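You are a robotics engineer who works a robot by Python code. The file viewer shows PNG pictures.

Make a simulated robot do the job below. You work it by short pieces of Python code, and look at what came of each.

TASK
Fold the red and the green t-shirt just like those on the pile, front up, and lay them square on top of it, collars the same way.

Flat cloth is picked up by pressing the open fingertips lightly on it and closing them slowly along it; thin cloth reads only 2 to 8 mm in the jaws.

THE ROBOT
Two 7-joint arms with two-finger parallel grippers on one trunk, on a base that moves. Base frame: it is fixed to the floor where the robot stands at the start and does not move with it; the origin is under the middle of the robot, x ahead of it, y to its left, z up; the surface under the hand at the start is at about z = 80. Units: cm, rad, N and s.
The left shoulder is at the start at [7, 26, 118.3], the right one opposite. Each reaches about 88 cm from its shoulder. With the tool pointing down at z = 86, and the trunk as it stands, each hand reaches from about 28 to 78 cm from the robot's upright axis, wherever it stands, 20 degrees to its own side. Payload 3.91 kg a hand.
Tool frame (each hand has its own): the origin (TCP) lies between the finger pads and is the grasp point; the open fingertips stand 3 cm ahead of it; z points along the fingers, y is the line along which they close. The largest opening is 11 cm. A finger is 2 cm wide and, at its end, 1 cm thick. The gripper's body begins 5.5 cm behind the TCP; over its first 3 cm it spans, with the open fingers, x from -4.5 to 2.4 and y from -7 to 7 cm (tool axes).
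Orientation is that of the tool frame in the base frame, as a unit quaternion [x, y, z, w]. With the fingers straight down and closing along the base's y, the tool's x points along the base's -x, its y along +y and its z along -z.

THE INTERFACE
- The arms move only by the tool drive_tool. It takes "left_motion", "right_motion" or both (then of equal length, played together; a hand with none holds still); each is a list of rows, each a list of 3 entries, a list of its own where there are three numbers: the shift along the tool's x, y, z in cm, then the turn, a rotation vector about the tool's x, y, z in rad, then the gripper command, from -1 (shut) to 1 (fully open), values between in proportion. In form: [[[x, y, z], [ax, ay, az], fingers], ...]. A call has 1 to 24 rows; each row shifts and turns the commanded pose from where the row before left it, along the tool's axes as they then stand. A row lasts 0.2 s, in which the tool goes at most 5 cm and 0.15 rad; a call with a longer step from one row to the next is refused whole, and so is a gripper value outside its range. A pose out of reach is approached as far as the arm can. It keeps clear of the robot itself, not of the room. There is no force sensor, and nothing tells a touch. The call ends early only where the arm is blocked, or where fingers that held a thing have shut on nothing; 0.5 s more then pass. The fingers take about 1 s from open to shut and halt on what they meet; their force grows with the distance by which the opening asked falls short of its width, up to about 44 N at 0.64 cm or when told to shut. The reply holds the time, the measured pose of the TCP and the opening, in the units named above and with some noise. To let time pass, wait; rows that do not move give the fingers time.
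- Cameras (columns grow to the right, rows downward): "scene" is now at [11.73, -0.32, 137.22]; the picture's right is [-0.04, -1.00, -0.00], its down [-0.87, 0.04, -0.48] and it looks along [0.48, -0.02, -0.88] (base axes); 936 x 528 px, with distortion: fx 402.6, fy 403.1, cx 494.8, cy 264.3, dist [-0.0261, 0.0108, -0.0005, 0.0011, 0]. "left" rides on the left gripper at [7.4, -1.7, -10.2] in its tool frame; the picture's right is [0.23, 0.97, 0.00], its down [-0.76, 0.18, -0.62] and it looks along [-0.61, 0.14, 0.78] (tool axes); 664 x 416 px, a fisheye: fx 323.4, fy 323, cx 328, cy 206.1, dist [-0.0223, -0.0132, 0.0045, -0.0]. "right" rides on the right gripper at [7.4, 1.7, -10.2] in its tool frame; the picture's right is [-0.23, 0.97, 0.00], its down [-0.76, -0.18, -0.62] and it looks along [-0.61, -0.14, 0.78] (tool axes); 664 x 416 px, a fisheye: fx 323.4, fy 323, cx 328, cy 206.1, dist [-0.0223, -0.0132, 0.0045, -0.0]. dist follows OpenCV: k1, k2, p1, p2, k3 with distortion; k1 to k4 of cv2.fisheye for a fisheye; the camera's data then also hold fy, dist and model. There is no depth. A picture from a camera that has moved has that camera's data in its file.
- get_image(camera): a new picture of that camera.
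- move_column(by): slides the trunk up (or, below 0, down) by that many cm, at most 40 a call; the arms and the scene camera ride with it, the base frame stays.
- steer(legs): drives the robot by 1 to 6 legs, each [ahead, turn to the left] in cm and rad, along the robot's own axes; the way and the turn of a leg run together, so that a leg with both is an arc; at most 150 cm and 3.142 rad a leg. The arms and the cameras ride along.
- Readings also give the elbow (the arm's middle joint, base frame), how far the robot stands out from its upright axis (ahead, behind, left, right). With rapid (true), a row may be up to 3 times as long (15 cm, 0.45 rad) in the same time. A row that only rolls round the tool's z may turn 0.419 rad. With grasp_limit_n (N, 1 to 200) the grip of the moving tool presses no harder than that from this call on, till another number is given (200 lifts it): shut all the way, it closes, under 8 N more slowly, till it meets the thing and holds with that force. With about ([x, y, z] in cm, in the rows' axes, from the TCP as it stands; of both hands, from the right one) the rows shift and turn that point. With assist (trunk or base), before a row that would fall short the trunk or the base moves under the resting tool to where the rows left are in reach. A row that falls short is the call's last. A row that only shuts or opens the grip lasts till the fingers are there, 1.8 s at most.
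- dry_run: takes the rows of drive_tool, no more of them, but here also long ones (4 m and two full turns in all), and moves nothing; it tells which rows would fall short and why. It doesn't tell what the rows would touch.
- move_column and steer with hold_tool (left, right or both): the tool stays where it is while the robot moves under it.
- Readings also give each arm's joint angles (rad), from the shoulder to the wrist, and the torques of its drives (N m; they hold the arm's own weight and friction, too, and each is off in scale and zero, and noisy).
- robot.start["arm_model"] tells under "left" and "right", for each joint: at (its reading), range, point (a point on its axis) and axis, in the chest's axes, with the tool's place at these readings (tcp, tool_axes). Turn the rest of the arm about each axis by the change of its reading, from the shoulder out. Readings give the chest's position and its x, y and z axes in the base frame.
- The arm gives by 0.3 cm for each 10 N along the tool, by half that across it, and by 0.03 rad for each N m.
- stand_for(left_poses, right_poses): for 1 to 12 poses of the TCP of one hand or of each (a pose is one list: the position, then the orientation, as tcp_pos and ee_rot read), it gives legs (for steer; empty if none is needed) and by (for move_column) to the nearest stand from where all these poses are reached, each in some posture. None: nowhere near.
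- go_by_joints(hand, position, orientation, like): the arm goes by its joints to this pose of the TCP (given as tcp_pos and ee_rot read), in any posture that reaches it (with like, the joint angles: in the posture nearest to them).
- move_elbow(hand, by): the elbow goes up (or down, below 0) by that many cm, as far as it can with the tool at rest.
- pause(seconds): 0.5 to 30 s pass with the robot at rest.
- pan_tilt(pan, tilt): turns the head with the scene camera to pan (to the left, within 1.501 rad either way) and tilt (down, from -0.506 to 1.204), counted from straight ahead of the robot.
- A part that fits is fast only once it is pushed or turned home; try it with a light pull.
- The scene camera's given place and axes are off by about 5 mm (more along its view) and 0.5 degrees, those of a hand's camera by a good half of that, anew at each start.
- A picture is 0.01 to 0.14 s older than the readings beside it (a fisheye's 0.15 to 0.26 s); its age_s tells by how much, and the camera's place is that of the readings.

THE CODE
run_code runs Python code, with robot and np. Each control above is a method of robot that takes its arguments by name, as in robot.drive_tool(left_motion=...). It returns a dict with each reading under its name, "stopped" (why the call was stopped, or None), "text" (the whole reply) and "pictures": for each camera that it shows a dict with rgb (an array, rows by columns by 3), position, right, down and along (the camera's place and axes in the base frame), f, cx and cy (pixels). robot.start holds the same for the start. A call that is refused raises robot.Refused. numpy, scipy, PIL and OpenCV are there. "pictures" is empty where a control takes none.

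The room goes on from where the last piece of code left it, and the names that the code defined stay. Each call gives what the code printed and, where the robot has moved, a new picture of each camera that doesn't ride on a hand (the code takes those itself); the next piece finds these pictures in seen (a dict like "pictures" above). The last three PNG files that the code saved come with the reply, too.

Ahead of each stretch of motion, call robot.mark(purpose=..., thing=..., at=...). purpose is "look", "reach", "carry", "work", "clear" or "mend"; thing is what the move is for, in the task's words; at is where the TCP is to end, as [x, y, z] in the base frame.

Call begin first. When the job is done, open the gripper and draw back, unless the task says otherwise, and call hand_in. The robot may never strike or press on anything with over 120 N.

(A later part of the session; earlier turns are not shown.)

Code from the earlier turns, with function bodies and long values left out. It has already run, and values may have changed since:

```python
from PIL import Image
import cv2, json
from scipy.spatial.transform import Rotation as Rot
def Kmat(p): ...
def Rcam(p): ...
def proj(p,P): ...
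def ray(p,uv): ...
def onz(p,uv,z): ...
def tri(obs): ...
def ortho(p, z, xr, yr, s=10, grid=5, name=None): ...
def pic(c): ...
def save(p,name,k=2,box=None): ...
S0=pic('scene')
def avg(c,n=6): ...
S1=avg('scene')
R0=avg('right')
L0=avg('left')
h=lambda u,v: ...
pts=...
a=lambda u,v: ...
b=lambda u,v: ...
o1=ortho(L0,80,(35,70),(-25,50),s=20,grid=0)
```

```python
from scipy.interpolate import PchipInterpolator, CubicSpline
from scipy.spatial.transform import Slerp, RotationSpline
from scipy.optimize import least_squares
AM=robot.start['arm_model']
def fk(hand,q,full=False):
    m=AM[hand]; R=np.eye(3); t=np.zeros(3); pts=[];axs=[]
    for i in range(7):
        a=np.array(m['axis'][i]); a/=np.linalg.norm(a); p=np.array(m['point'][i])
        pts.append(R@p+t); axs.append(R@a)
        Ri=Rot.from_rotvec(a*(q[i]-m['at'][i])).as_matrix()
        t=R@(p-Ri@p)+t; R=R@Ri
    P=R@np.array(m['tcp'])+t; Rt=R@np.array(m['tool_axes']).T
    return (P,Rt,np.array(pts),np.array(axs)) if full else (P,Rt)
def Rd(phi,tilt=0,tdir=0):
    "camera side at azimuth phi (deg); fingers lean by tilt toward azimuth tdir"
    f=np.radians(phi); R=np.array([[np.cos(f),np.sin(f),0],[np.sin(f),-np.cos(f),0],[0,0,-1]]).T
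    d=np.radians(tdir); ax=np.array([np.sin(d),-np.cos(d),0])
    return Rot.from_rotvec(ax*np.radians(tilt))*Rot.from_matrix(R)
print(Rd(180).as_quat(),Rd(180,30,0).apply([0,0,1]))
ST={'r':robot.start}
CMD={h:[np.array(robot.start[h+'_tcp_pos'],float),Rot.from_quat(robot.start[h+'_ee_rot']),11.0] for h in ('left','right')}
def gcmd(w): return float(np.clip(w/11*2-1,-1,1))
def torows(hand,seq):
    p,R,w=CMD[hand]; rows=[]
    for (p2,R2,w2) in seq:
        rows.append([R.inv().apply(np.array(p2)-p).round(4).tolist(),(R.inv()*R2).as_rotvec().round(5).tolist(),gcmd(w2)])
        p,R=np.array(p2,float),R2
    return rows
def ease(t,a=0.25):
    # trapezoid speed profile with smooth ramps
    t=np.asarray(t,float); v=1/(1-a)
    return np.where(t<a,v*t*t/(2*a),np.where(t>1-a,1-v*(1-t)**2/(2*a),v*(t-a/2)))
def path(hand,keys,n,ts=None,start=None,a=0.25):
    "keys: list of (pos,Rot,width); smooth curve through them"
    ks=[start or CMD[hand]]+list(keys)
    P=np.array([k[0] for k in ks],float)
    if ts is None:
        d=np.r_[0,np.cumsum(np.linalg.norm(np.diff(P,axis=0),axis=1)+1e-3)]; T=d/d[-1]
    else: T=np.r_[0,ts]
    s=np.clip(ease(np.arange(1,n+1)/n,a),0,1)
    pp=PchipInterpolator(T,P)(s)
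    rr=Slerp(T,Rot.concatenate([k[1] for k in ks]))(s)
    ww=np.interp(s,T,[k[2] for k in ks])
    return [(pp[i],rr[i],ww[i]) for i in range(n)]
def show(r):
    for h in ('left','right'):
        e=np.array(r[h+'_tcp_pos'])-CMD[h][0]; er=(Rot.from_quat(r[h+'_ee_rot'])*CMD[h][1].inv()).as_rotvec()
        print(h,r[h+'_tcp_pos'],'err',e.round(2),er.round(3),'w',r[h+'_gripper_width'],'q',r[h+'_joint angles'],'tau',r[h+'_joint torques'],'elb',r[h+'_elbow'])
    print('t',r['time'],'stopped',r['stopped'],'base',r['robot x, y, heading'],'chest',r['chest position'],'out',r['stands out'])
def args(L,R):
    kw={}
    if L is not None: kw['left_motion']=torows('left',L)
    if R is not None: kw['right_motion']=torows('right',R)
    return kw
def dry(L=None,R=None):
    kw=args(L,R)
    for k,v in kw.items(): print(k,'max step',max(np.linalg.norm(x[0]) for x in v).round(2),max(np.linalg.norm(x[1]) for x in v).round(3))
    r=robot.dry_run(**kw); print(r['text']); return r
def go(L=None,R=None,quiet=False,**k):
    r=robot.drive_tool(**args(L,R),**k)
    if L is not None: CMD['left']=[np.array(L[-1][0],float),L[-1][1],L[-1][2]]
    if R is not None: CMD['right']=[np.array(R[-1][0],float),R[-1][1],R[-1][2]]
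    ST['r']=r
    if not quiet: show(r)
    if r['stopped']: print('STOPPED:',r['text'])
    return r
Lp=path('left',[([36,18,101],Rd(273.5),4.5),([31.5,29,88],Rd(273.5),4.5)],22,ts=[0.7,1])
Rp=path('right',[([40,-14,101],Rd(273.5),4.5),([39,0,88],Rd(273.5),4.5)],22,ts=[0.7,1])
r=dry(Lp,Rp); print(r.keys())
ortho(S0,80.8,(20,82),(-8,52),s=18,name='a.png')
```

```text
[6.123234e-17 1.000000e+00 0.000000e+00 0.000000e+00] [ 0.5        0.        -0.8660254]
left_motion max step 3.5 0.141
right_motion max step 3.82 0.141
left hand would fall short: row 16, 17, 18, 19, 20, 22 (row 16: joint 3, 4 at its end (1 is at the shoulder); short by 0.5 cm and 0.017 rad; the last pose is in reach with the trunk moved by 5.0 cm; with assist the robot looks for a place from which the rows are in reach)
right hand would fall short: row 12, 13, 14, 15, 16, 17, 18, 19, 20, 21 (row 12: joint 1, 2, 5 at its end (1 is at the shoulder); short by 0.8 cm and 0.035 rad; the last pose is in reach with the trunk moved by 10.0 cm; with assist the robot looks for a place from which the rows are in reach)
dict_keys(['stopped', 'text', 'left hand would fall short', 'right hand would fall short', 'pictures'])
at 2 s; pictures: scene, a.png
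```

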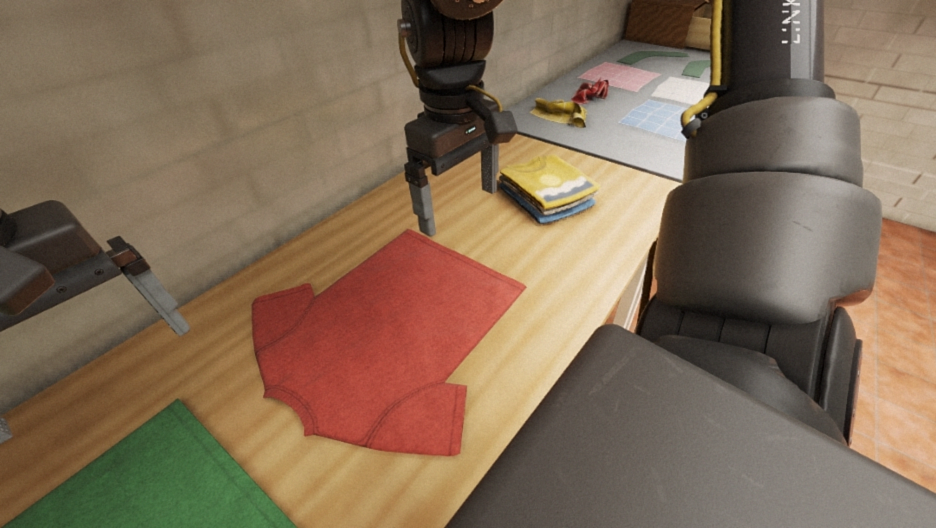

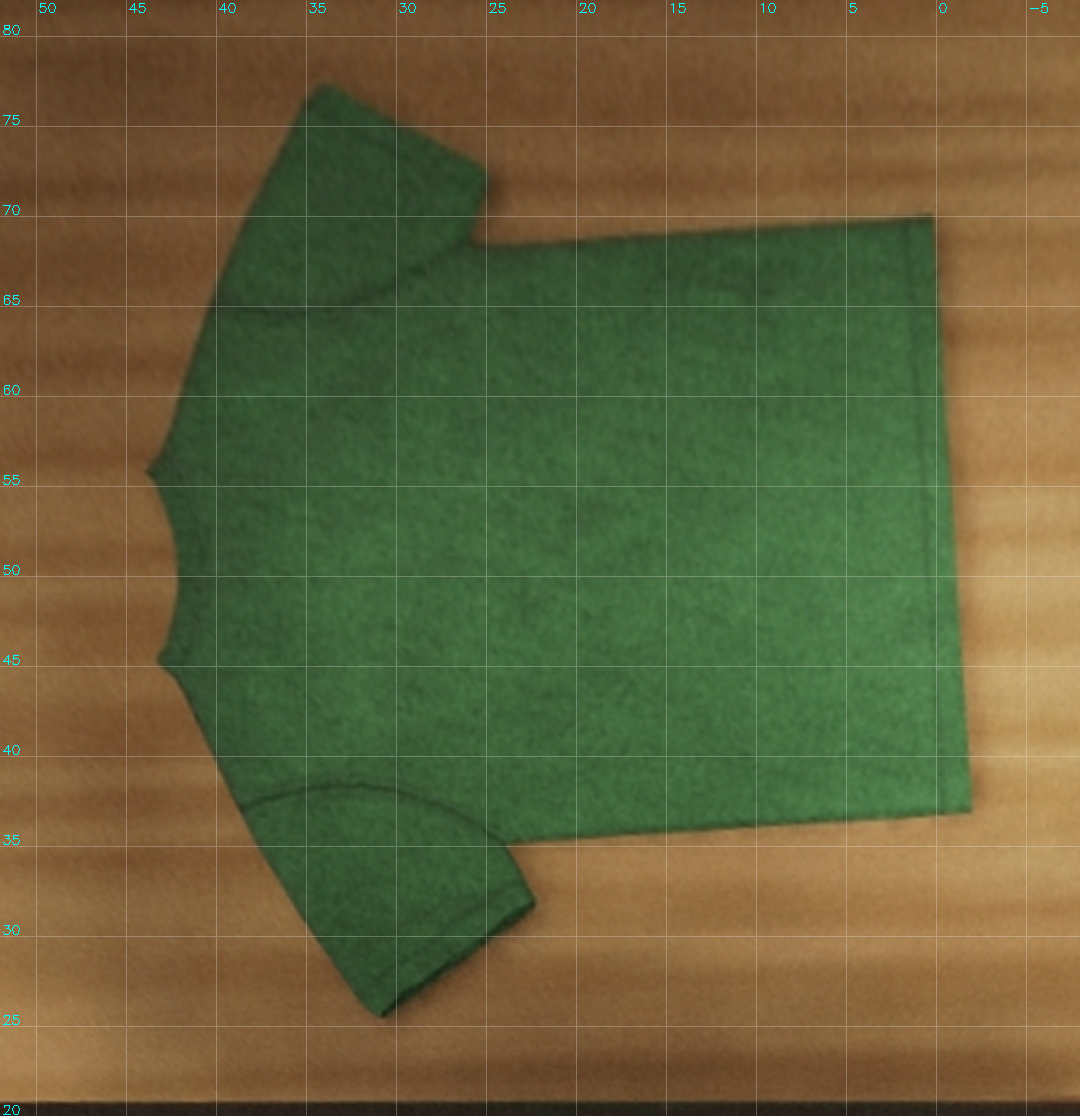

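```python
import time
def base2chest(P,R,base,zc):
    Rb=Rot.from_euler('z',base[2]); return Rb.inv().apply(np.array(P)-[base[0],base[1],zc]),(Rb.inv()*R)
def jac(hand,q):
    P,Rt,pts,axs=fk(hand,q,True)
    return P,Rt,np.vstack([np.cross(axs,P-pts).T,axs.T]),pts
def ik(hand,P,R,q0,it=40,center=0.0):
    lo,hi=np.array(AM[hand]['range']).T; q=np.array(q0,float)
    for i in range(it):
        p,Rt,J,pts=jac(hand,q)
        e=np.r_[P-p,30*(R*Rot.from_matrix(Rt).inv()).as_rotvec()]; J[3:]*=30
        if np.linalg.norm(e)<0.02: break
        dq=J.T@np.linalg.solve(J@J.T+2*np.eye(6),e)
        q=q+dq*min(1,0.4/np.abs(dq).max())
    return q,np.linalg.norm(e)
def sweep(hand,P,R,base=(0,0,0),zc=118.3,q0=None,n=72):
    "self-motion curve in the normal family; returns (q,margin,elbow)"
    Pc,Rc=base2chest(P,R,base,zc); lo,hi=np.array(AM[hand]['range']).T
    sg=-1 if hand=='left' else 1
    q,e=ik(hand,Pc,Rc,q0 if q0 is not None else [1.5,0.7,sg*-1.0 if hand=='right' else -1.0,1.5,0,1,0],100)
    if e>0.1: return []
    out=[]; prev=None
    for k in range(n*2):
        p,Rt,J,pts=jac(hand,q); nv=np.linalg.svd(J)[2][-1]
        if prev is not None and nv@prev<0: nv=-nv
        prev=nv; q,e=ik(hand,Pc,Rc,q+0.1*nv,5)
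        for fs in (0,1):
          for fw in (0,1):
            w=q.copy()
            if fs: w[0]+=np.pi;w[1]=np.pi-w[1];w[2]+=np.pi
            if fw: w[4]+=np.pi;w[5]=-w[5];w[6]+=np.pi
            mid=(lo+hi)/2; w=(w-mid+np.pi)%(2*np.pi)-np.pi+mid
            mg=np.minimum(w-lo,hi-w)
            if mg.min()>0 and np.linalg.norm(fk(hand,w)[0]-Pc)<0.5: out.append((w,mg.min(),pts[3]+[0,0,zc]))
    return out
def best(hand,P,R,base=(0,0,0),zc=118.3,fam=None):
    o=sweep(hand,P,R,base,zc)
    res=[]
    for f in (0,1):
        oo=[x for x in o if (x[0][1]>np.pi/2)==f]
        if oo:
            b=max(oo,key=lambda x:x[1]); res.append(f'fam{f} m={b[1]:.2f} q={b[0].round(2)} elbow={b[2].round(0)} zr={min(x[2][2] for x in oo):.0f}..{max(x[2][2] for x in oo):.0f}')
    return res
t=time.time()
for zc in (118.3,128):
  print('zc',zc)
  for hand,P,R in [('left',[31,29,83.5],Rd(273.5)),('left',[58,30,85],Rd(273.5,30,183.5)),('left',[72,30,83.5],Rd(273.5)),('left',[43,29,85],Rd(273.5,35,3.5)),
                 ('right',[39,0,83.5],Rd(273.5)),('right',[51,1,85],Rd(273.5,30,183.5)),('right',[67,2,83.5],Rd(273.5)),('right',[55,1,85],Rd(273.5,35,3.5))]:
    print(hand,P,best(hand,P,R,zc=zc))
print(time.time()-t)
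```

```text
zc 118.3
left [31, 29, 83.5] ['fam0 m=0.02 q=[ 1.85 -0.33  2.52  2.49  0.77 -0.44 -1.78] elbow=[ 42.  14. 125.] zr=120..126']
left [58, 30, 85] []
left [72, 30, 83.5] []
left [43, 29, 85] ['fam0 m=0.08 q=[ 1.77  0.56 -2.47  2.43 -1.   -1.04 -1.36] elbow=[ 40.  44. 123.] zr=116..125']
right [39, 0, 83.5] ['fam0 m=0.33 q=[ 1.66 -0.07 -2.    1.89 -1.13 -0.05  1.88] elbow=[ 45. -21. 119.] zr=113..131']
right [51, 1, 85] ['fam0 m=0.04 q=[ 1.66 -0.36 -2.52  0.85 -1.    1.16  1.21] elbow=[ 42. -11. 118.] zr=116..119']
right [67, 2, 83.5] []
right [55, 1, 85] ['fam0 m=0.30 q=[ 1.65 -0.1  -2.08  1.68 -1.14 -0.58  1.73] elbow=[ 45. -20. 118.] zr=110..127']
zc 128
left [31, 29, 83.5] ['fam0 m=0.25 q=[ 1.24  0.81 -1.96  2.27 -1.21 -0.58 -1.68] elbow=[ 34.  51. 119.] zr=114..126']
left [58, 30, 85] []
left [72, 30, 83.5] []
left [43, 29, 85] ['fam0 m=0.33 q=[ 0.38  0.84 -0.82  2.18 -1.11 -1.22 -2.52] elbow=[ 18.  52. 103.] zr=94..123']
right [39, 0, 83.5] ['fam0 m=0.32 q=[ 1.41 -0.08 -2.06  1.7  -1.12 -0.21  1.7 ] elbow=[ 44. -21. 119.] zr=112..129']
right [51, 1, 85] []
right [67, 2, 83.5] []
right [55, 1, 85] ['fam0 m=0.48 q=[ 0.61  0.08 -1.    1.55 -0.48 -1.44 -0.14] elbow=[ 30. -26.  98.] zr=95..127']
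1.3455524444580078
at 2 s; pictures: none, as the robot has not moved
```

```python
def rod(a,t):
    K=np.array([[0,-a[2],a[1]],[a[2],0,-a[0]],[-a[1],a[0],0]]); return np.eye(3)+np.sin(t)*K+(1-np.cos(t))*K@K
MD={h:(np.array(AM[h]['axis'])/np.linalg.norm(AM[h]['axis'],axis=1)[:,None],np.array(AM[h]['point']),np.array(AM[h]['at']),np.array(AM[h]['tcp']),np.array(AM[h]['tool_axes']).T,np.array(AM[h]['range']).T) for h in ('left','right')}
def fk(hand,q,full=False):
    A,Pt,at,tcp,TA,_=MD[hand]; R=np.eye(3); t=np.zeros(3); pts=np.zeros((7,3));axs=np.zeros((7,3))
    for i in range(7):
        pts[i]=R@Pt[i]+t; axs[i]=R@A[i]
        Ri=rod(A[i],q[i]-at[i]); t=R@(Pt[i]-Ri@Pt[i])+t; R=R@Ri
    return (R@tcp+t,R@TA,pts,axs) if full else (R@tcp+t,R@TA)
def ikb(hand,P,R,q0,it=60,push=0.0):
    lo,hi=MD[hand][5]; q=np.array(q0,float); Rm=R.as_matrix()
    for i in range(it):
        p,Rt,J,pts=jac(hand,q)
        e=np.r_[P-p,30*cv2.Rodrigues(Rm@Rt.T)[0].ravel()]; J[3:]*=30
        if np.linalg.norm(e)<0.02 and (push==0 or i>it*0.6): break
        Ji=J.T@np.linalg.inv(J@J.T+1*np.eye(6)); dq=Ji@e
        if push and i<it*0.6:
            g=np.exp(-(q-lo)/0.15)-np.exp(-(hi-q)/0.15); nv=np.linalg.svd(J)[2][-1]
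            s=nv@g/(np.abs(g).sum()+1e-9); dq=dq+push*nv*s
        q=np.clip(q+dq*min(1,0.4/np.abs(dq).max()),lo,hi)
    return q,np.linalg.norm(e),pts[3]
rng=np.random.default_rng(0)
def best(hand,P,R,base=(0,0,0),zc=118.3,n=12,top=3):
    Pc,Rc=base2chest(P,R,base,zc); lo,hi=MD[hand][5]; out=[]
    for k in range(n):
        q,e,el=ikb(hand,Pc,Rc,rng.uniform(lo+.3,hi-.3),70,0.2)
        if e<0.1:
            m=np.minimum(q-lo,hi-q).min()
            out.append((m,q,el+[0,0,zc]))
    out.sort(key=lambda x:-x[0]); res=[]
    for o in out:
        if all(np.abs(o[1]-x[1]).max()>0.6 for x in res): res.append(o)
    return res[:top]
def pb(hand,P,R,**k):
    res=best(hand,P,R,**k); print(hand,np.round(P,0),' | '.join(f'm={m:.2f} q={q.round(1)} el={el.round(0)}' for m,q,el in res)); return res
t=time.time()
for zc in (118.3,128):
  print('zc',zc)
  for hand,P,R in [('left',[31,29,83.5],Rd(273.5)),('left',[58,30,85],Rd(273.5,30,183.5)),('left',[72,30,83.5],Rd(273.5)),('left',[43,29,85],Rd(273.5,35,3.5)),
                 ('right',[39,0,83.5],Rd(273.5)),('right',[51,1,85],Rd(273.5,30,183.5)),('right',[67,2,83.5],Rd(273.5)),('right',[55,1,85],Rd(273.5,35,3.5))]:
    pb(hand,P,R,zc=zc)
print(time.time()-t)
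```

```text
zc 118.3
left [31. 29. 84.] m=0.02 q=[ 1.8 -0.4  2.5  2.5  0.8 -0.4 -1.8] el=[ 42.  14. 125.] | m=0.00 q=[ 1.7  0.7 -2.2  2.5 -1.1 -0.4 -1.4] el=[ 37.  50. 120.]
left [58 30 85] 
left [72. 30. 84.] m=0.39 q=[ 1.1  0.1  0.1  0.5 -0.6 -1.6  2.1] el=[ 42.  30. 104.] | m=0.37 q=[ 1.1  0.  -0.   0.5  0.6 -1.6  1.1] el=[ 42.  26. 104.]
left [43 29 85] m=0.10 q=[-0.  -0.   0.1  2.4  0.  -1.8  1.5] el=[ 9. 25. 80.] | m=0.08 q=[ 1.7  0.6 -2.3  2.4 -1.2 -1.  -1.3] el=[ 39.  46. 120.] | m=0.08 q=[ 0.5  0.9 -1.3  2.4  1.2 -1.7  1.8] el=[21. 53. 95.]
right [39.  0. 84.] m=0.31 q=[ 1.7 -0.1 -2.1  1.9 -1.1 -0.   1.9] el=[ 44. -20. 122.]
right [51  1 85] m=0.03 q=[ 1.7 -0.4 -2.5  0.8 -1.   1.2  1.2] el=[ 42. -11. 119.]
right [67.  2. 84.] m=0.05 q=[ 1.1 -0.4 -0.2  0.4 -0.4 -1.5 -0.8] el=[ 40. -12. 106.]
right [55  1 85] m=0.30 q=[ 1.7 -0.1 -2.1  1.7 -1.1 -0.6  1.7] el=[ 44. -19. 120.] | m=0.30 q=[ 0.6  0.  -0.9  1.8 -0.  -1.7 -0.7] el=[ 29. -24.  88.] | m=0.27 q=[ 0.7  0.  -1.2  1.7  0.7 -1.7 -1.2] el=[ 32. -25.  90.]
zc 128
left [31. 29. 84.] m=0.25 q=[ 1.3  0.8 -2.1  2.3 -1.1 -0.6 -1.7] el=[ 35.  50. 120.]
left [58 30 85] m=0.12 q=[ 1.1  0.1  0.3  0.2 -0.9 -1.9  2.4] el=[ 41.  32. 112.] | m=0.12 q=[ 1.1 -0.  -0.2  0.2  0.9 -1.9  0.7] el=[ 42.  25. 112.]
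left [72. 30. 84.] 
left [43 29 85] m=0.33 q=[ 0.7  0.9 -1.3  2.2 -0.9 -1.2 -2.4] el=[ 23.  54. 109.] | m=0.32 q=[-0.1 -0.1 -0.   2.2  0.7 -1.4  0.9] el=[ 5. 24. 90.] | m=0.23 q=[-0.1 -0.2  0.4  2.2 -0.8 -1.4  2. ] el=[ 5. 21. 90.]
right [39.  0. 84.] m=0.31 q=[ 1.4 -0.1 -2.1  1.7 -1.1 -0.2  1.7] el=[ 44. -20. 121.]
right [51  1 85] m=0.05 q=[ 1.  -0.4  0.2  0.2 -1.  -1.9 -0.3] el=[ 39. -14. 111.]
right [67.  2. 84.] 
right [55  1 85] m=0.48 q=[ 0.6  0.1 -1.   1.5 -0.6 -1.4 -0. ] el=[ 31. -26.  98.]
2.0259485244750977
at 2 s; pictures: none, as the robot has not moved
```

```python
def pose(P,R): return list(map(float,P))+R.as_quat().round(5).tolist()
def sf(L=None,R=None):
    kw={}
    if L: kw['left_poses']=[pose(*x) for x in L]
    if R: kw['right_poses']=[pose(*x) for x in R]
    r=robot.stand_for(**kw); print(r['text']); return r
sf([([31,29,83.5],Rd(273.5)),([58,30,85],Rd(273.5)),([73,30,83.5],Rd(273.5)),([43,29,85],Rd(273.5,30,3.5))],
   [([39,0,83.5],Rd(273.5)),([51,1,85],Rd(273.5)),([68,2,83.5],Rd(273.5)),([55,1,85],Rd(273.5,30,3.5))])
sf([([34,-24,83.5],Rd(273.5)),([62,-23,85],Rd(273.5)),([77,-22,83.5],Rd(273.5)),([47,-24,85],Rd(273.5,30,3.5))],
   [([42,-52,83.5],Rd(273.5)),([55,-51,85],Rd(273.5)),([71,-50,83.5],Rd(273.5)),([58,-51,85],Rd(273.5,30,3.5))])
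sf([([66,-80,91],Rd(71)),([50,-75,110],Rd(71))],[([62,-92,91],Rd(251)),([45,-87,110],Rd(251))])
sf([([57,42,84],Rd(3.5)),([60,2,84],Rd(3.5))],[([44,41,84],Rd(183.5)),([46,1,84],Rd(183.5))])
```

```text
legs: [[0.0, 0.588], [27.04, 0.0], [0.0, -0.588]]
by: 10.0
legs: [[0.0, -1.03], [43.73, 0.0], [0.0, 1.03]]
by: 10.0
legs: [[0.0, -1.374], [76.49, 0.0], [0.0, 1.374]]
by: 0.0
legs: None
by: None
at 2 s; pictures: scene
```

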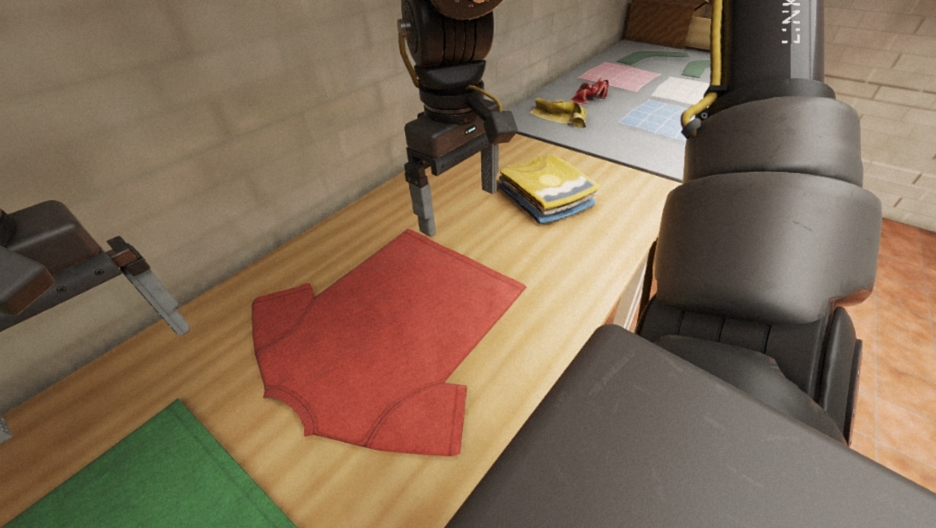

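```python
def rodv(a,t):
    K=np.array([[0,-a[2],a[1]],[a[2],0,-a[0]],[-a[1],a[0],0]])
    return np.eye(3)+np.sin(t)[:,None,None]*K+(1-np.cos(t))[:,None,None]*(K@K)
def sample(hand,N,zt=np.array([0,0,-1.])):
    A,Pt,at,tcp,TA,(lo,hi)=MD[hand]
    q=np.zeros((N,7)); q[:,0]=rng.uniform(-0.6,2.9,N); q[:,1]=rng.uniform(-0.4,1.5,N); q[:,2]=rng.uniform(lo[2],hi[2],N); q[:,3]=rng.uniform(lo[3],hi[3],N)
    R=np.tile(np.eye(3),(N,1,1)); t=np.zeros((N,3))
    for i in range(4):
        Ri=rodv(A[i],q[:,i]-at[i]); t=np.einsum('nij,nj->ni',R,Pt[i]-Ri@Pt[i])+t; R=R@Ri
        if i==2: el=R@Pt[3]+t
    d=np.einsum('nji,j->ni',R,zt)  # wanted tool z in the start-pose frame of link 4
    a5,a6=A[4],A[5]; f=(Pt[5]-Pt[4]); f=f-a5*(f@a5); f/=np.linalg.norm(f); s=np.cross(a5,f)
    z0=TA[:,2]; b0=np.arctan2(z0@np.cross(a6,f),z0@f)
    out=[]
    for sg in (1,-1):
        d5=np.arctan2(sg*(d@s),sg*(d@f)); R5=rodv(a5,d5); dd=np.einsum('nji,nj->ni',R5,d)
        d6=np.arctan2(dd@np.cross(a6,f),dd@f)-b0
        w=q.copy(); w[:,4]=(at[4]+d5+np.pi)%(2*np.pi)-np.pi; w[:,5]=(at[5]+d6+np.pi)%(2*np.pi)-np.pi
        W=np.einsum('nij,nj->ni',R,np.einsum('nij,j->ni',R5,Pt[5]-Pt[4])+Pt[4])+t
        m=np.minimum(w-lo,hi-w)[:,:6].min(1); ok=m>0
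        out.append(np.c_[W+19*zt,m,w,el][ok])
    return np.vstack(out)
t=time.time(); SM=np.vstack([sample('left',400000) for i in range(10)]); print(SM.shape,time.time()-t)
print(fk('left',SM[0,4:11]),SM[0,:3])
def wmap(dz,sel):
    m=(np.abs(SM[:,2]+dz)<1.5)&sel&(SM[:,13]>-dz+8); G=np.zeros((35,50)); X=SM[m]
    i=((85-X[:,0])/2).astype(int); j=((70-X[:,1])/2).astype(int); k=(i>=0)&(i<35)&(j>=0)&(j<50)
    np.maximum.at(G,(i[k],j[k]),X[k,3]); im=cv2.applyColorMap((np.clip(G/0.5,0,1)*255).astype(np.uint8),cv2.COLORMAP_VIRIDIS)[:,:,::-1].copy(); im[G==0]=0
    im=cv2.resize(im,None,fx=8,fy=8,interpolation=0)
    for x in range(20,85,10): cv2.line(im,(0,(85-x)*4),(400,(85-x)*4),(160,160,160)); cv2.putText(im,str(x),(0,(85-x)*4),0,.35,(255,255,255))
    for y in range(-20,70,10): cv2.line(im,((70-y)*4,0),((70-y)*4,280),(160,160,160)); cv2.putText(im,str(y),((70-y)*4,10),0,.35,(255,255,255))
    cv2.putText(im,f'dz {dz}',(330,270),0,.5,(255,100,100)); return im
rows=[]
for sel in (np.abs(SM[:,6])<1.2, SM[:,6]<-1.2, SM[:,6]>1.2):
    rows.append(np.hstack([wmap(dz,sel) for dz in (20,28,35,45)]))
Image.fromarray(np.vstack(rows)).save('a.png')
```

```text
(1900555, 14) 5.290956258773804
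(array([ 41.87806861,  78.69521609, -18.32281855]), array([[ 8.15664698e-01,  5.78527436e-01, -1.71018872e-04],
       [ 5.78527857e-01, -8.15665678e-01,  2.41372373e-04],
       [-2.06341243e-06, -2.97007959e-04, -1.00000105e+00]])) [ 41.88625797  78.68123064 -18.3228102 ]
at 2 s; pictures: a.png
```

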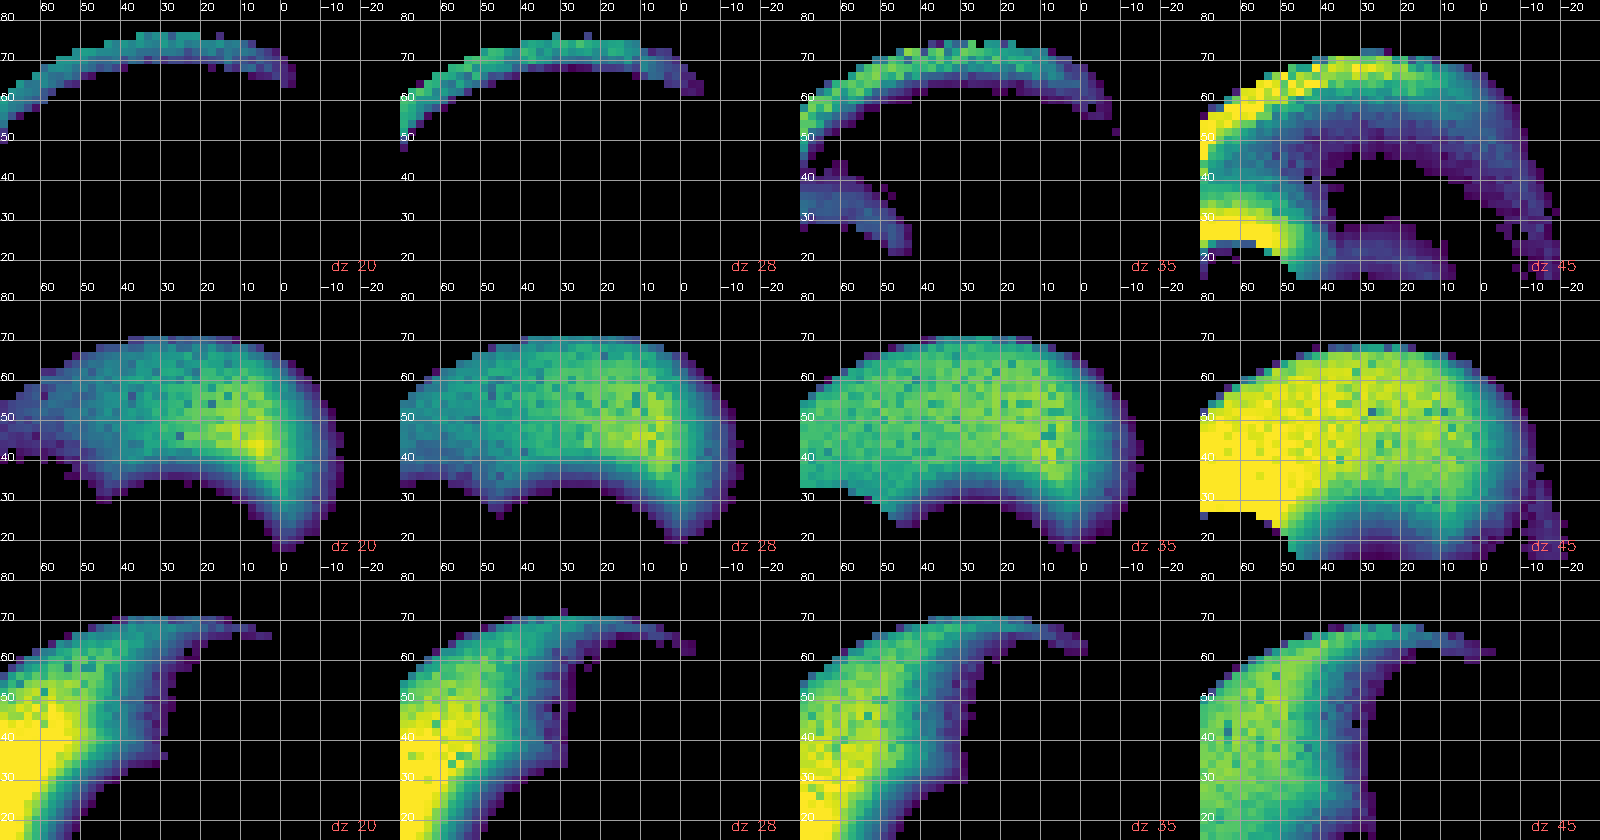

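```python
for P in ([44,-18,106],[42,-20,102],[40,-18,104]):
    pb('right',P,Rd(273.5),n=30,top=4)
pb('left',[42,14,104],Rd(273.5),n=30,top=4)
def handcam(hand,P,R):
    s=-1 if hand=='left' else 1
    p=dict(L0 if hand=='left' else R0); st=robot.start
    R_0=Rot.from_quat(st[hand+'_ee_rot']); T=R*R_0.inv()
    p['position']=np.array(P)+T.apply(p['position']-np.array(st[hand+'_tcp_pos']))
    for k in ('right','down','along'): p[k]=T.apply(p[k])
    return p
for P,phi in (([44,-18,106],273.5),([40,-18,104],273.5),([40,-18,104],285)):
    p=handcam('right',P,Rd(phi)); print(proj(p,[[10,0,80],[0,-10,80],[10,-10,80],[10,0,100],[21,0,80]]).round(0).tolist())
```

```text
right [ 44 -18 106] m=0.37 q=[ 2.3  0.4 -2.1  2.1 -1.   0.5  1.6] el=[ 34. -39. 141.]
right [ 42 -20 102] m=0.26 q=[ 2.2  0.5 -2.1  2.2 -1.   0.3  1.6] el=[ 35. -41. 138.]
right [ 40 -18 104] m=0.21 q=[ 2.3  0.4 -2.1  2.3 -1.   0.4  1.7] el=[ 35. -40. 140.]
left [ 42  14 104] m=0.33 q=[ 2.3  0.3 -2.1  2.2 -1.   0.4 -1.3] el=[ 36.  35. 141.]
[[560.0, 160.0], [611.0, 103.0], [570.0, 102.0], [631.0, 249.0], [504.0, 166.0]]
[[547.0, 169.0], [604.0, 108.0], [559.0, 108.0], [620.0, 269.0], [485.0, 177.0]]
[[519.0, 202.0], [584.0, 153.0], [541.0, 146.0], [578.0, 307.0], [458.0, 200.0]]
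at 2 s; pictures: none, as the robot has not moved
```

```python
robot.mark(purpose='reach',thing='red t-shirt (ready pose for its hem corner)',at=[43,-20,104])
r=robot.go_by_joints(hand='right',position=[43,-20,104],orientation=Rd(273.5).as_quat().tolist(),like=[2.25,0.45,-2.1,2.15,-1.0,0.4,1.6])
CMD['right']=[np.array([43,-20,104.]),Rd(273.5),11.0]; show(r)
R1=avg('right',4); save(R1,'a.png')
```

```text
Traceback (most recent call last):
  File "code11", line 3, in <module>
    r=robot.go_by_joints(hand='right',position=[43,-20,104],orientation=Rd(273.5).as_quat().tolist(),like=[2.25,0.45,-2.1,2.15,-1.0,0.4,1.6])
Refused: it found no way there; nothing moved
at 2 s; pictures: scene
```

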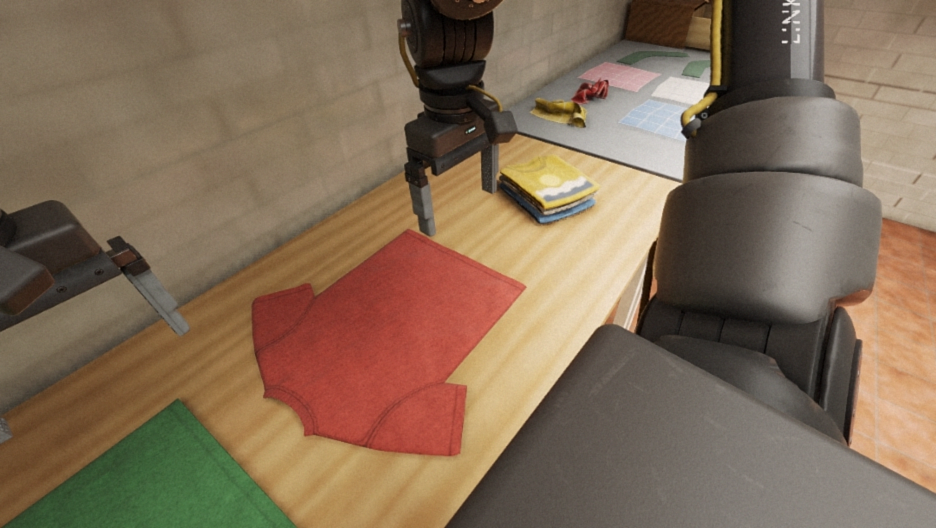

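```python
q0=np.array(robot.start['right_joint angles']); P0=fk('right',q0)[0]
def devi(q1):
    P1=fk('right',q1)[0]; Ps=np.array([fk('right',q0+(q1-q0)*s)[0] for s in np.linspace(0,1,21)])
    d=P1-P0; t=np.clip((Ps-P0)@d/(d@d),0,1); return np.linalg.norm(Ps-P0-t[:,None]*d,axis=1).max().round(1),(min(P0[2],P1[2])-Ps[:,2].min()).round(1),(Ps[10]+[0,0,118.3]).round(0)
for P in ([43,-20,104],[43,-30,104],[43,-38,104],[43,-45,102],[42,-50,100],[40,-55,100],[43,-45,96],[40,-50,95]):
    res=best('right',P,Rd(273.5),n=25,top=4)
    for m,q,el in res:
        if q[1]<1.57 and q[2]<0: print(P,round(m,2),q.round(2),el.round(0),devi(q))
```

```text
[43, -20, 104] 0.31 [ 2.27  0.48 -2.12  2.2  -1.05  0.39  1.59] [ 35. -41. 140.] (np.float64(11.0), np.float64(4.0), array([ 39., -34., 100.]))
[43, -30, 104] 0.3 [ 2.33  0.72 -2.22  2.21 -1.16  0.38  1.32] [ 30. -49. 138.] (np.float64(13.0), np.float64(5.3), array([ 37., -39.,  99.]))
[43, -38, 104] 0.21 [ 2.4   0.89 -2.33  2.14 -1.26  0.38  1.05] [ 26. -54. 136.] (np.float64(14.6), np.float64(6.4), array([ 36., -44.,  99.]))
[43, -45, 102] 0.12 [ 2.4   1.04 -2.38  2.02 -1.35  0.32  0.79] [ 23. -58. 132.] (np.float64(13.1), np.float64(6.2), array([ 34., -49.,  99.]))
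[42, -50, 100] 0.06 [ 2.4   1.15 -2.41  1.94 -1.4   0.26  0.62] [ 20. -60. 129.] (np.float64(12.2), np.float64(5.5), array([ 33., -52.,  99.]))
[40, -55, 100] 0.0 [ 2.52  1.24 -2.52  1.87 -1.47  0.24  0.44] [ 17. -61. 128.] (np.float64(10.8), np.float64(5.5), array([ 32., -55.,  99.]))
[43, -45, 96] 0.17 [ 2.2   1.08 -2.31  2.02 -1.3   0.18  0.8 ] [ 24. -58. 128.] (np.float64(14.4), np.float64(3.8), array([ 34., -50.,  97.]))
[40, -50, 95] 0.09 [ 2.26  1.24 -2.35  2.01 -1.37  0.14  0.64] [ 20. -61. 126.] (np.float64(13.4), np.float64(3.0), array([ 32., -54.,  98.]))
at 2 s; pictures: none, as the robot has not moved
```

```python
robot.mark(purpose='reach',thing='red t-shirt (ready pose for its hem corner)',at=[45,-27,98])
done=False
for P in ([45,-27,98],[46,-30,96],[43,-40,96]):
    res=[x for x in best('right',P,Rd(273.5),n=25,top=4) if x[1][1]<1.57 and x[1][2]<0]
    q=res[0][1]; print(P,q.round(2),devi(q))
    try:
        robot.mark(purpose='reach',thing='red t-shirt (ready pose for its hem corner)',at=P)
        r=robot.go_by_joints(hand='right',position=P,orientation=Rd(273.5).as_quat().tolist(),like=q.tolist())
        CMD['right']=[np.array(P,float),Rd(273.5),11.0]; show(r); done=True; break
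    except robot.Refused as e: print(e)
if done:
    R1=avg('right',4); save(R1,'a.png')
```

```text
[45, -27, 98] [ 2.13  0.64 -2.19  2.15 -1.12  0.23  1.36] (np.float64(14.1), np.float64(3.3), array([ 38., -39.,  96.]))
it found no way there; nothing moved
[46, -30, 96] [ 2.08  0.71 -2.2   2.1  -1.14  0.19  1.25] (np.float64(15.1), np.float64(3.4), array([ 38., -41.,  95.]))
left [45.77, -0.27, 114.25] err [ 0.03 -0.02 -0.02] [ 0.002  0.    -0.   ] w 10.99 q [2.594, -0.127, -2.318, 1.733, -0.499, 0.873, -2.752] tau [18.73, 11.23, 4.75, -4.45, -0.06, 0.24, -0.08] elb [28.2, 19.0, 149.0]
right [46.03, -30.02, 96.03] err [ 0.03 -0.02  0.03] [-0.003 -0.    -0.003] w 10.99 q [2.047, 0.724, -2.142, 2.096, -1.192, 0.185, 1.248] tau [17.32, -3.56, 6.2, -0.69, -0.07, 0.3, 0.2] elb [34.5, -49.1, 130.6]
t 6.9 stopped None base [0.01, 0.26, -0.002] chest [0.03, -0.02, 118.29] out [53.0, 28.0, 32.0, 57.0]
at 7 s; pictures: scene, a.png
```

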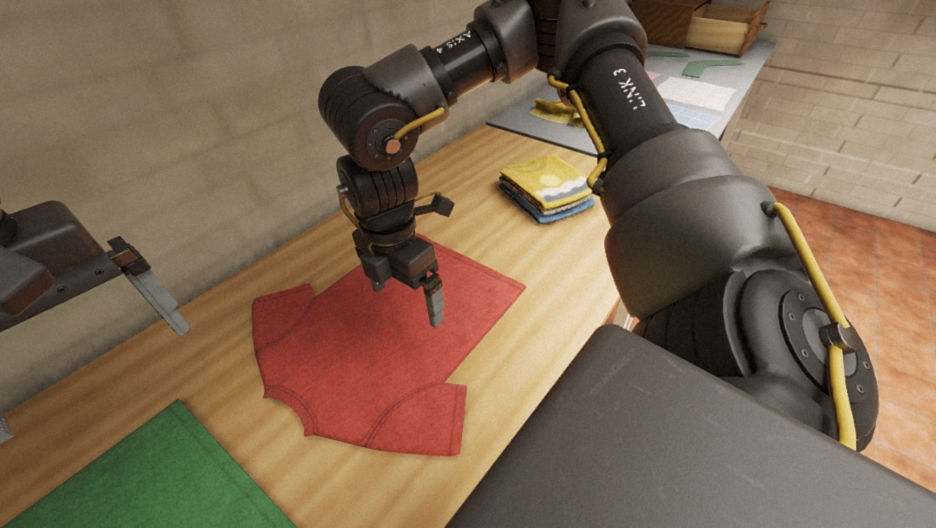

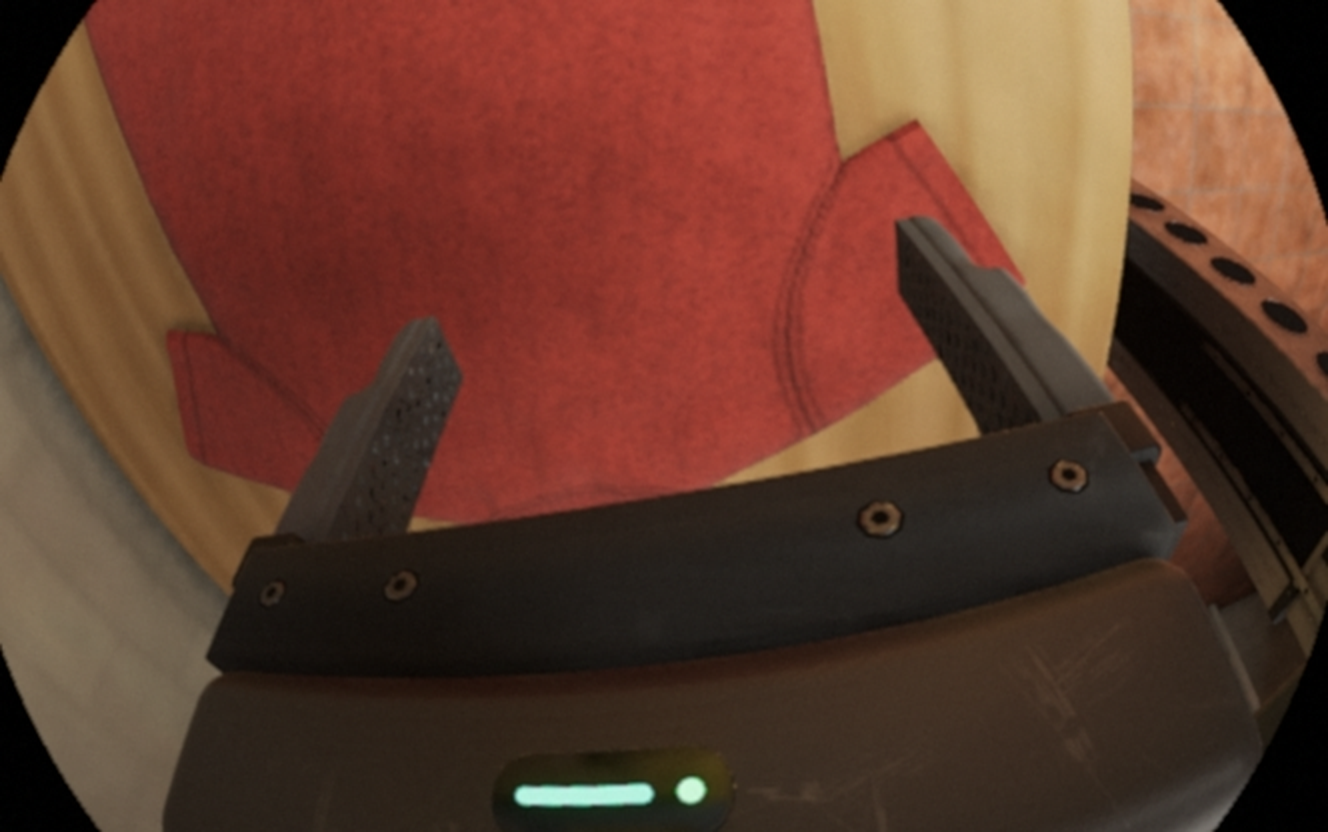

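```python
p=dict(R1); p['rgb']=(255*(R1['rgb']/255.)**0.55).astype(np.uint8)
save(p,'a.png',4,(520,60,664,400))
# rectified view toward the robot
def view(p,az,el,fov=60,n=900,name=None,gam=1):
    az,el=np.radians([az,el]); a=np.array([np.cos(az)*np.cos(el),np.sin(az)*np.cos(el),np.sin(el)]); r=np.array([np.sin(az),-np.cos(az),0]); d=np.cross(a,r)
    f=n/2/np.tan(np.radians(fov/2)); U,V=np.meshgrid(np.arange(n)-n/2,np.arange(n)-n/2)
    D=a*f+U[...,None]*r+V[...,None]*d; uv=proj(p,p['position']+D.reshape(-1,3)).astype(np.float32)
    im=cv2.remap(p['rgb'],uv[:,0].reshape(n,n),uv[:,1].reshape(n,n),cv2.INTER_CUBIC); im=(255*(im/255.)**gam).astype(np.uint8)
    if name: Image.fromarray(im).save(name)
    return im
def panor(p,azr,elr,s=15,name=None,gam=1):
    A,E=np.meshgrid(np.radians(np.arange(azr[1],azr[0],-1/s)),np.radians(np.arange(elr[1],elr[0],-1/s)))
    D=np.stack([np.cos(A)*np.cos(E),np.sin(A)*np.cos(E),np.sin(E)],-1); uv=proj(p,p['position']+D.reshape(-1,3)).astype(np.float32)
    im=cv2.remap(p['rgb'],uv[:,0].reshape(A.shape),uv[:,1].reshape(A.shape),cv2.INTER_CUBIC); im=(255*(im/255.)**gam).astype(np.uint8)
    for a in range(azr[0],azr[1],5): c=int((azr[1]-a)*s); cv2.line(im,(c,0),(c,25),(0,255,255)); cv2.putText(im,str(a),(c+2,12),0,.4,(0,255,255))
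    for e in range(elr[0],elr[1],5): c=int((elr[1]-e)*s); cv2.line(im,(0,c),(25,c),(0,255,255)); cv2.putText(im,str(e),(2,c-2),0,.4,(0,255,255))
    if name: Image.fromarray(im).save(name)
    return im
panor(R1,(110,175),(-50,10),name='b.png',gam=0.55); print(R1['position'])
```

```text
[ 44.76 -37.44 106.29]
at 7 s; pictures: a.png, b.png
```

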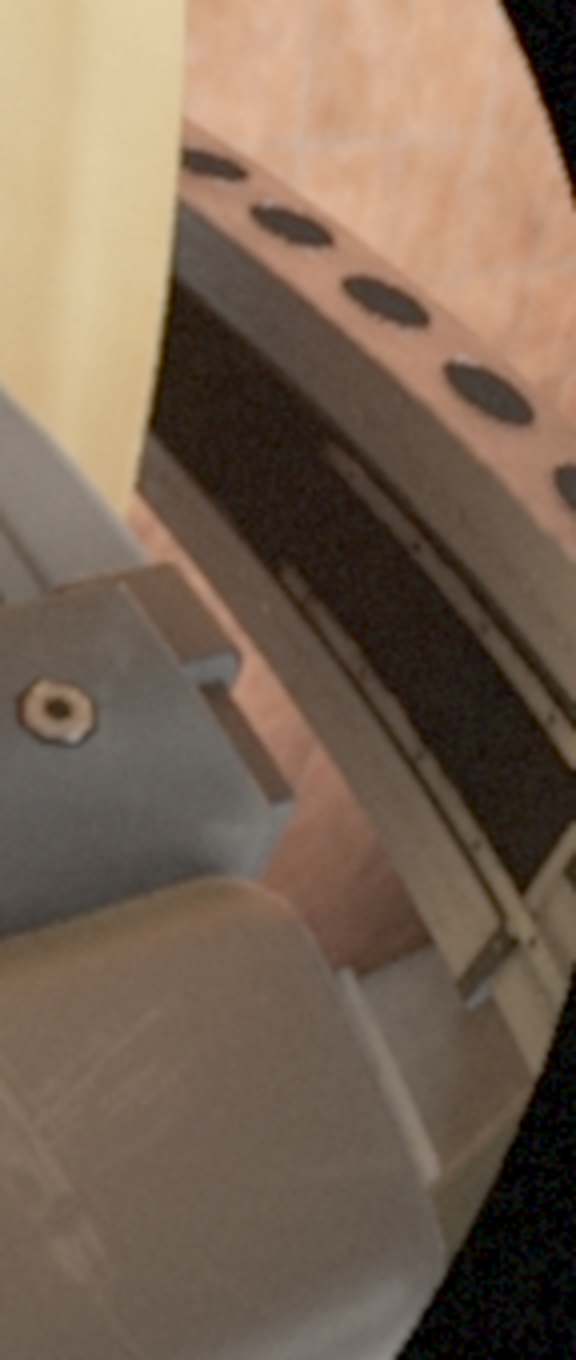

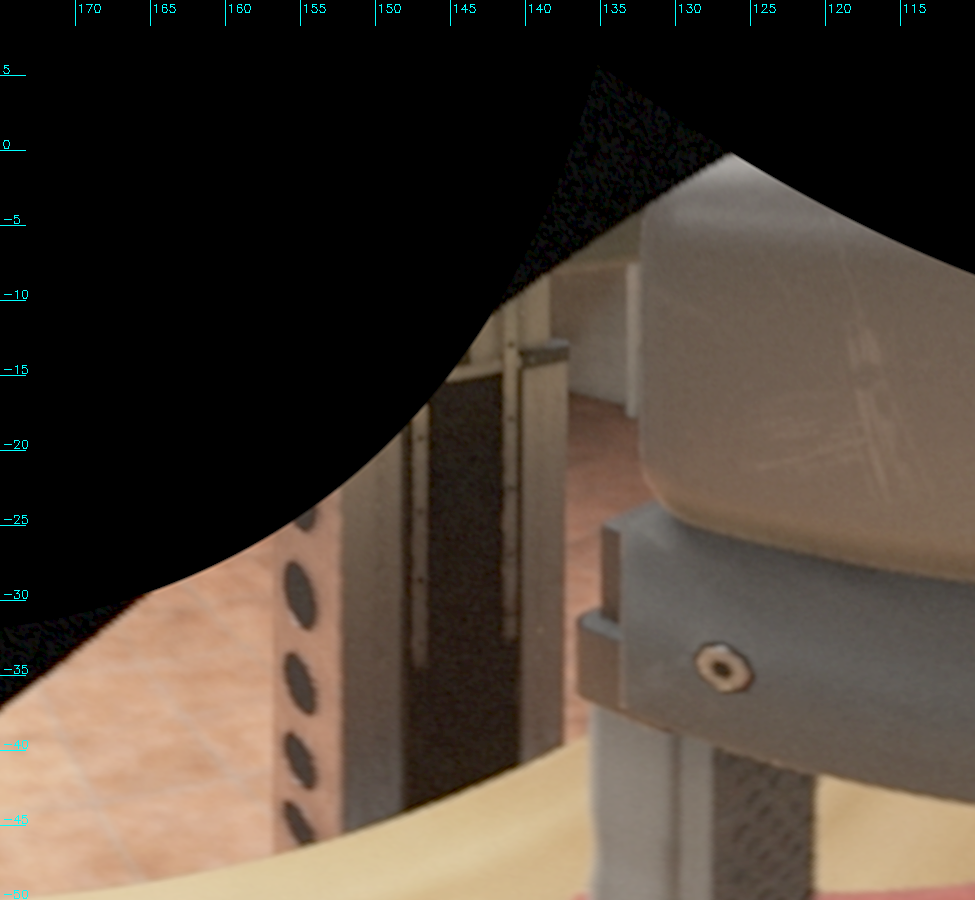

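```python
def sync(r,hands=('left','right')):
    for h in hands: CMD[h]=[np.array(r[h+'_tcp_pos'],float),Rot.from_quat(r[h+'_ee_rot']),CMD[h][2]]
    ST['r']=r
robot.mark(purpose='reach',thing='red t-shirt (stand in front of it)',at=[52,-34,114])
r=robot.steer(legs=[[0,-1.29],[25.2,0],[0,1.08]]); sync(r); show(r); print(r['text'][:300])
r=robot.pan_tilt(pan=0.0,tilt=1.05)
S2=avg('scene',4); L2=avg('left',4); R2=avg('right',4)
save(L2,'a.png'); save(R2,'b.png')
```

```text
left [51.31, -34.92, 114.31] err [0. 0. 0.] [0. 0. 0.] w 10.99 q [2.595, -0.126, -2.316, 1.733, -0.501, 0.873, -2.752] tau [18.57, 11.02, 4.94, -3.96, -0.09, 0.29, -0.01] elb [38.7, -12.1, 149.0]
right [44.63, -63.94, 95.98] err [0. 0. 0.] [0. 0. 0.] w 10.99 q [2.046, 0.726, -2.14, 2.096, -1.192, 0.183, 1.239] tau [18.0, -2.58, 6.15, -0.41, 0.04, 0.21, 0.22] elb [28.9, -79.9, 130.5]
t 14.9 stopped None base [7.13, -23.81, -0.236] chest [6.9, -24.03, 118.28] out [53.0, 28.0, 32.0, 57.0]
time: 14.9
left_tcp_pos: [51.31, -34.92, 114.31]
left_ee_rot: [0.117, 0.993, 0.0, -0.001]
left_gripper_width: 10.99
left_joint angles: [2.595, -0.126, -2.316, 1.733, -0.501, 0.873, -2.752]
left_joint torques: [18.57, 11.02, 4.94, -3.96, -0.09, 0.29, -0.01]
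left_elbow: [38.7, -12.1, 149.0]
right_tcp_
at 17 s; pictures: scene, a.png, b.png
```

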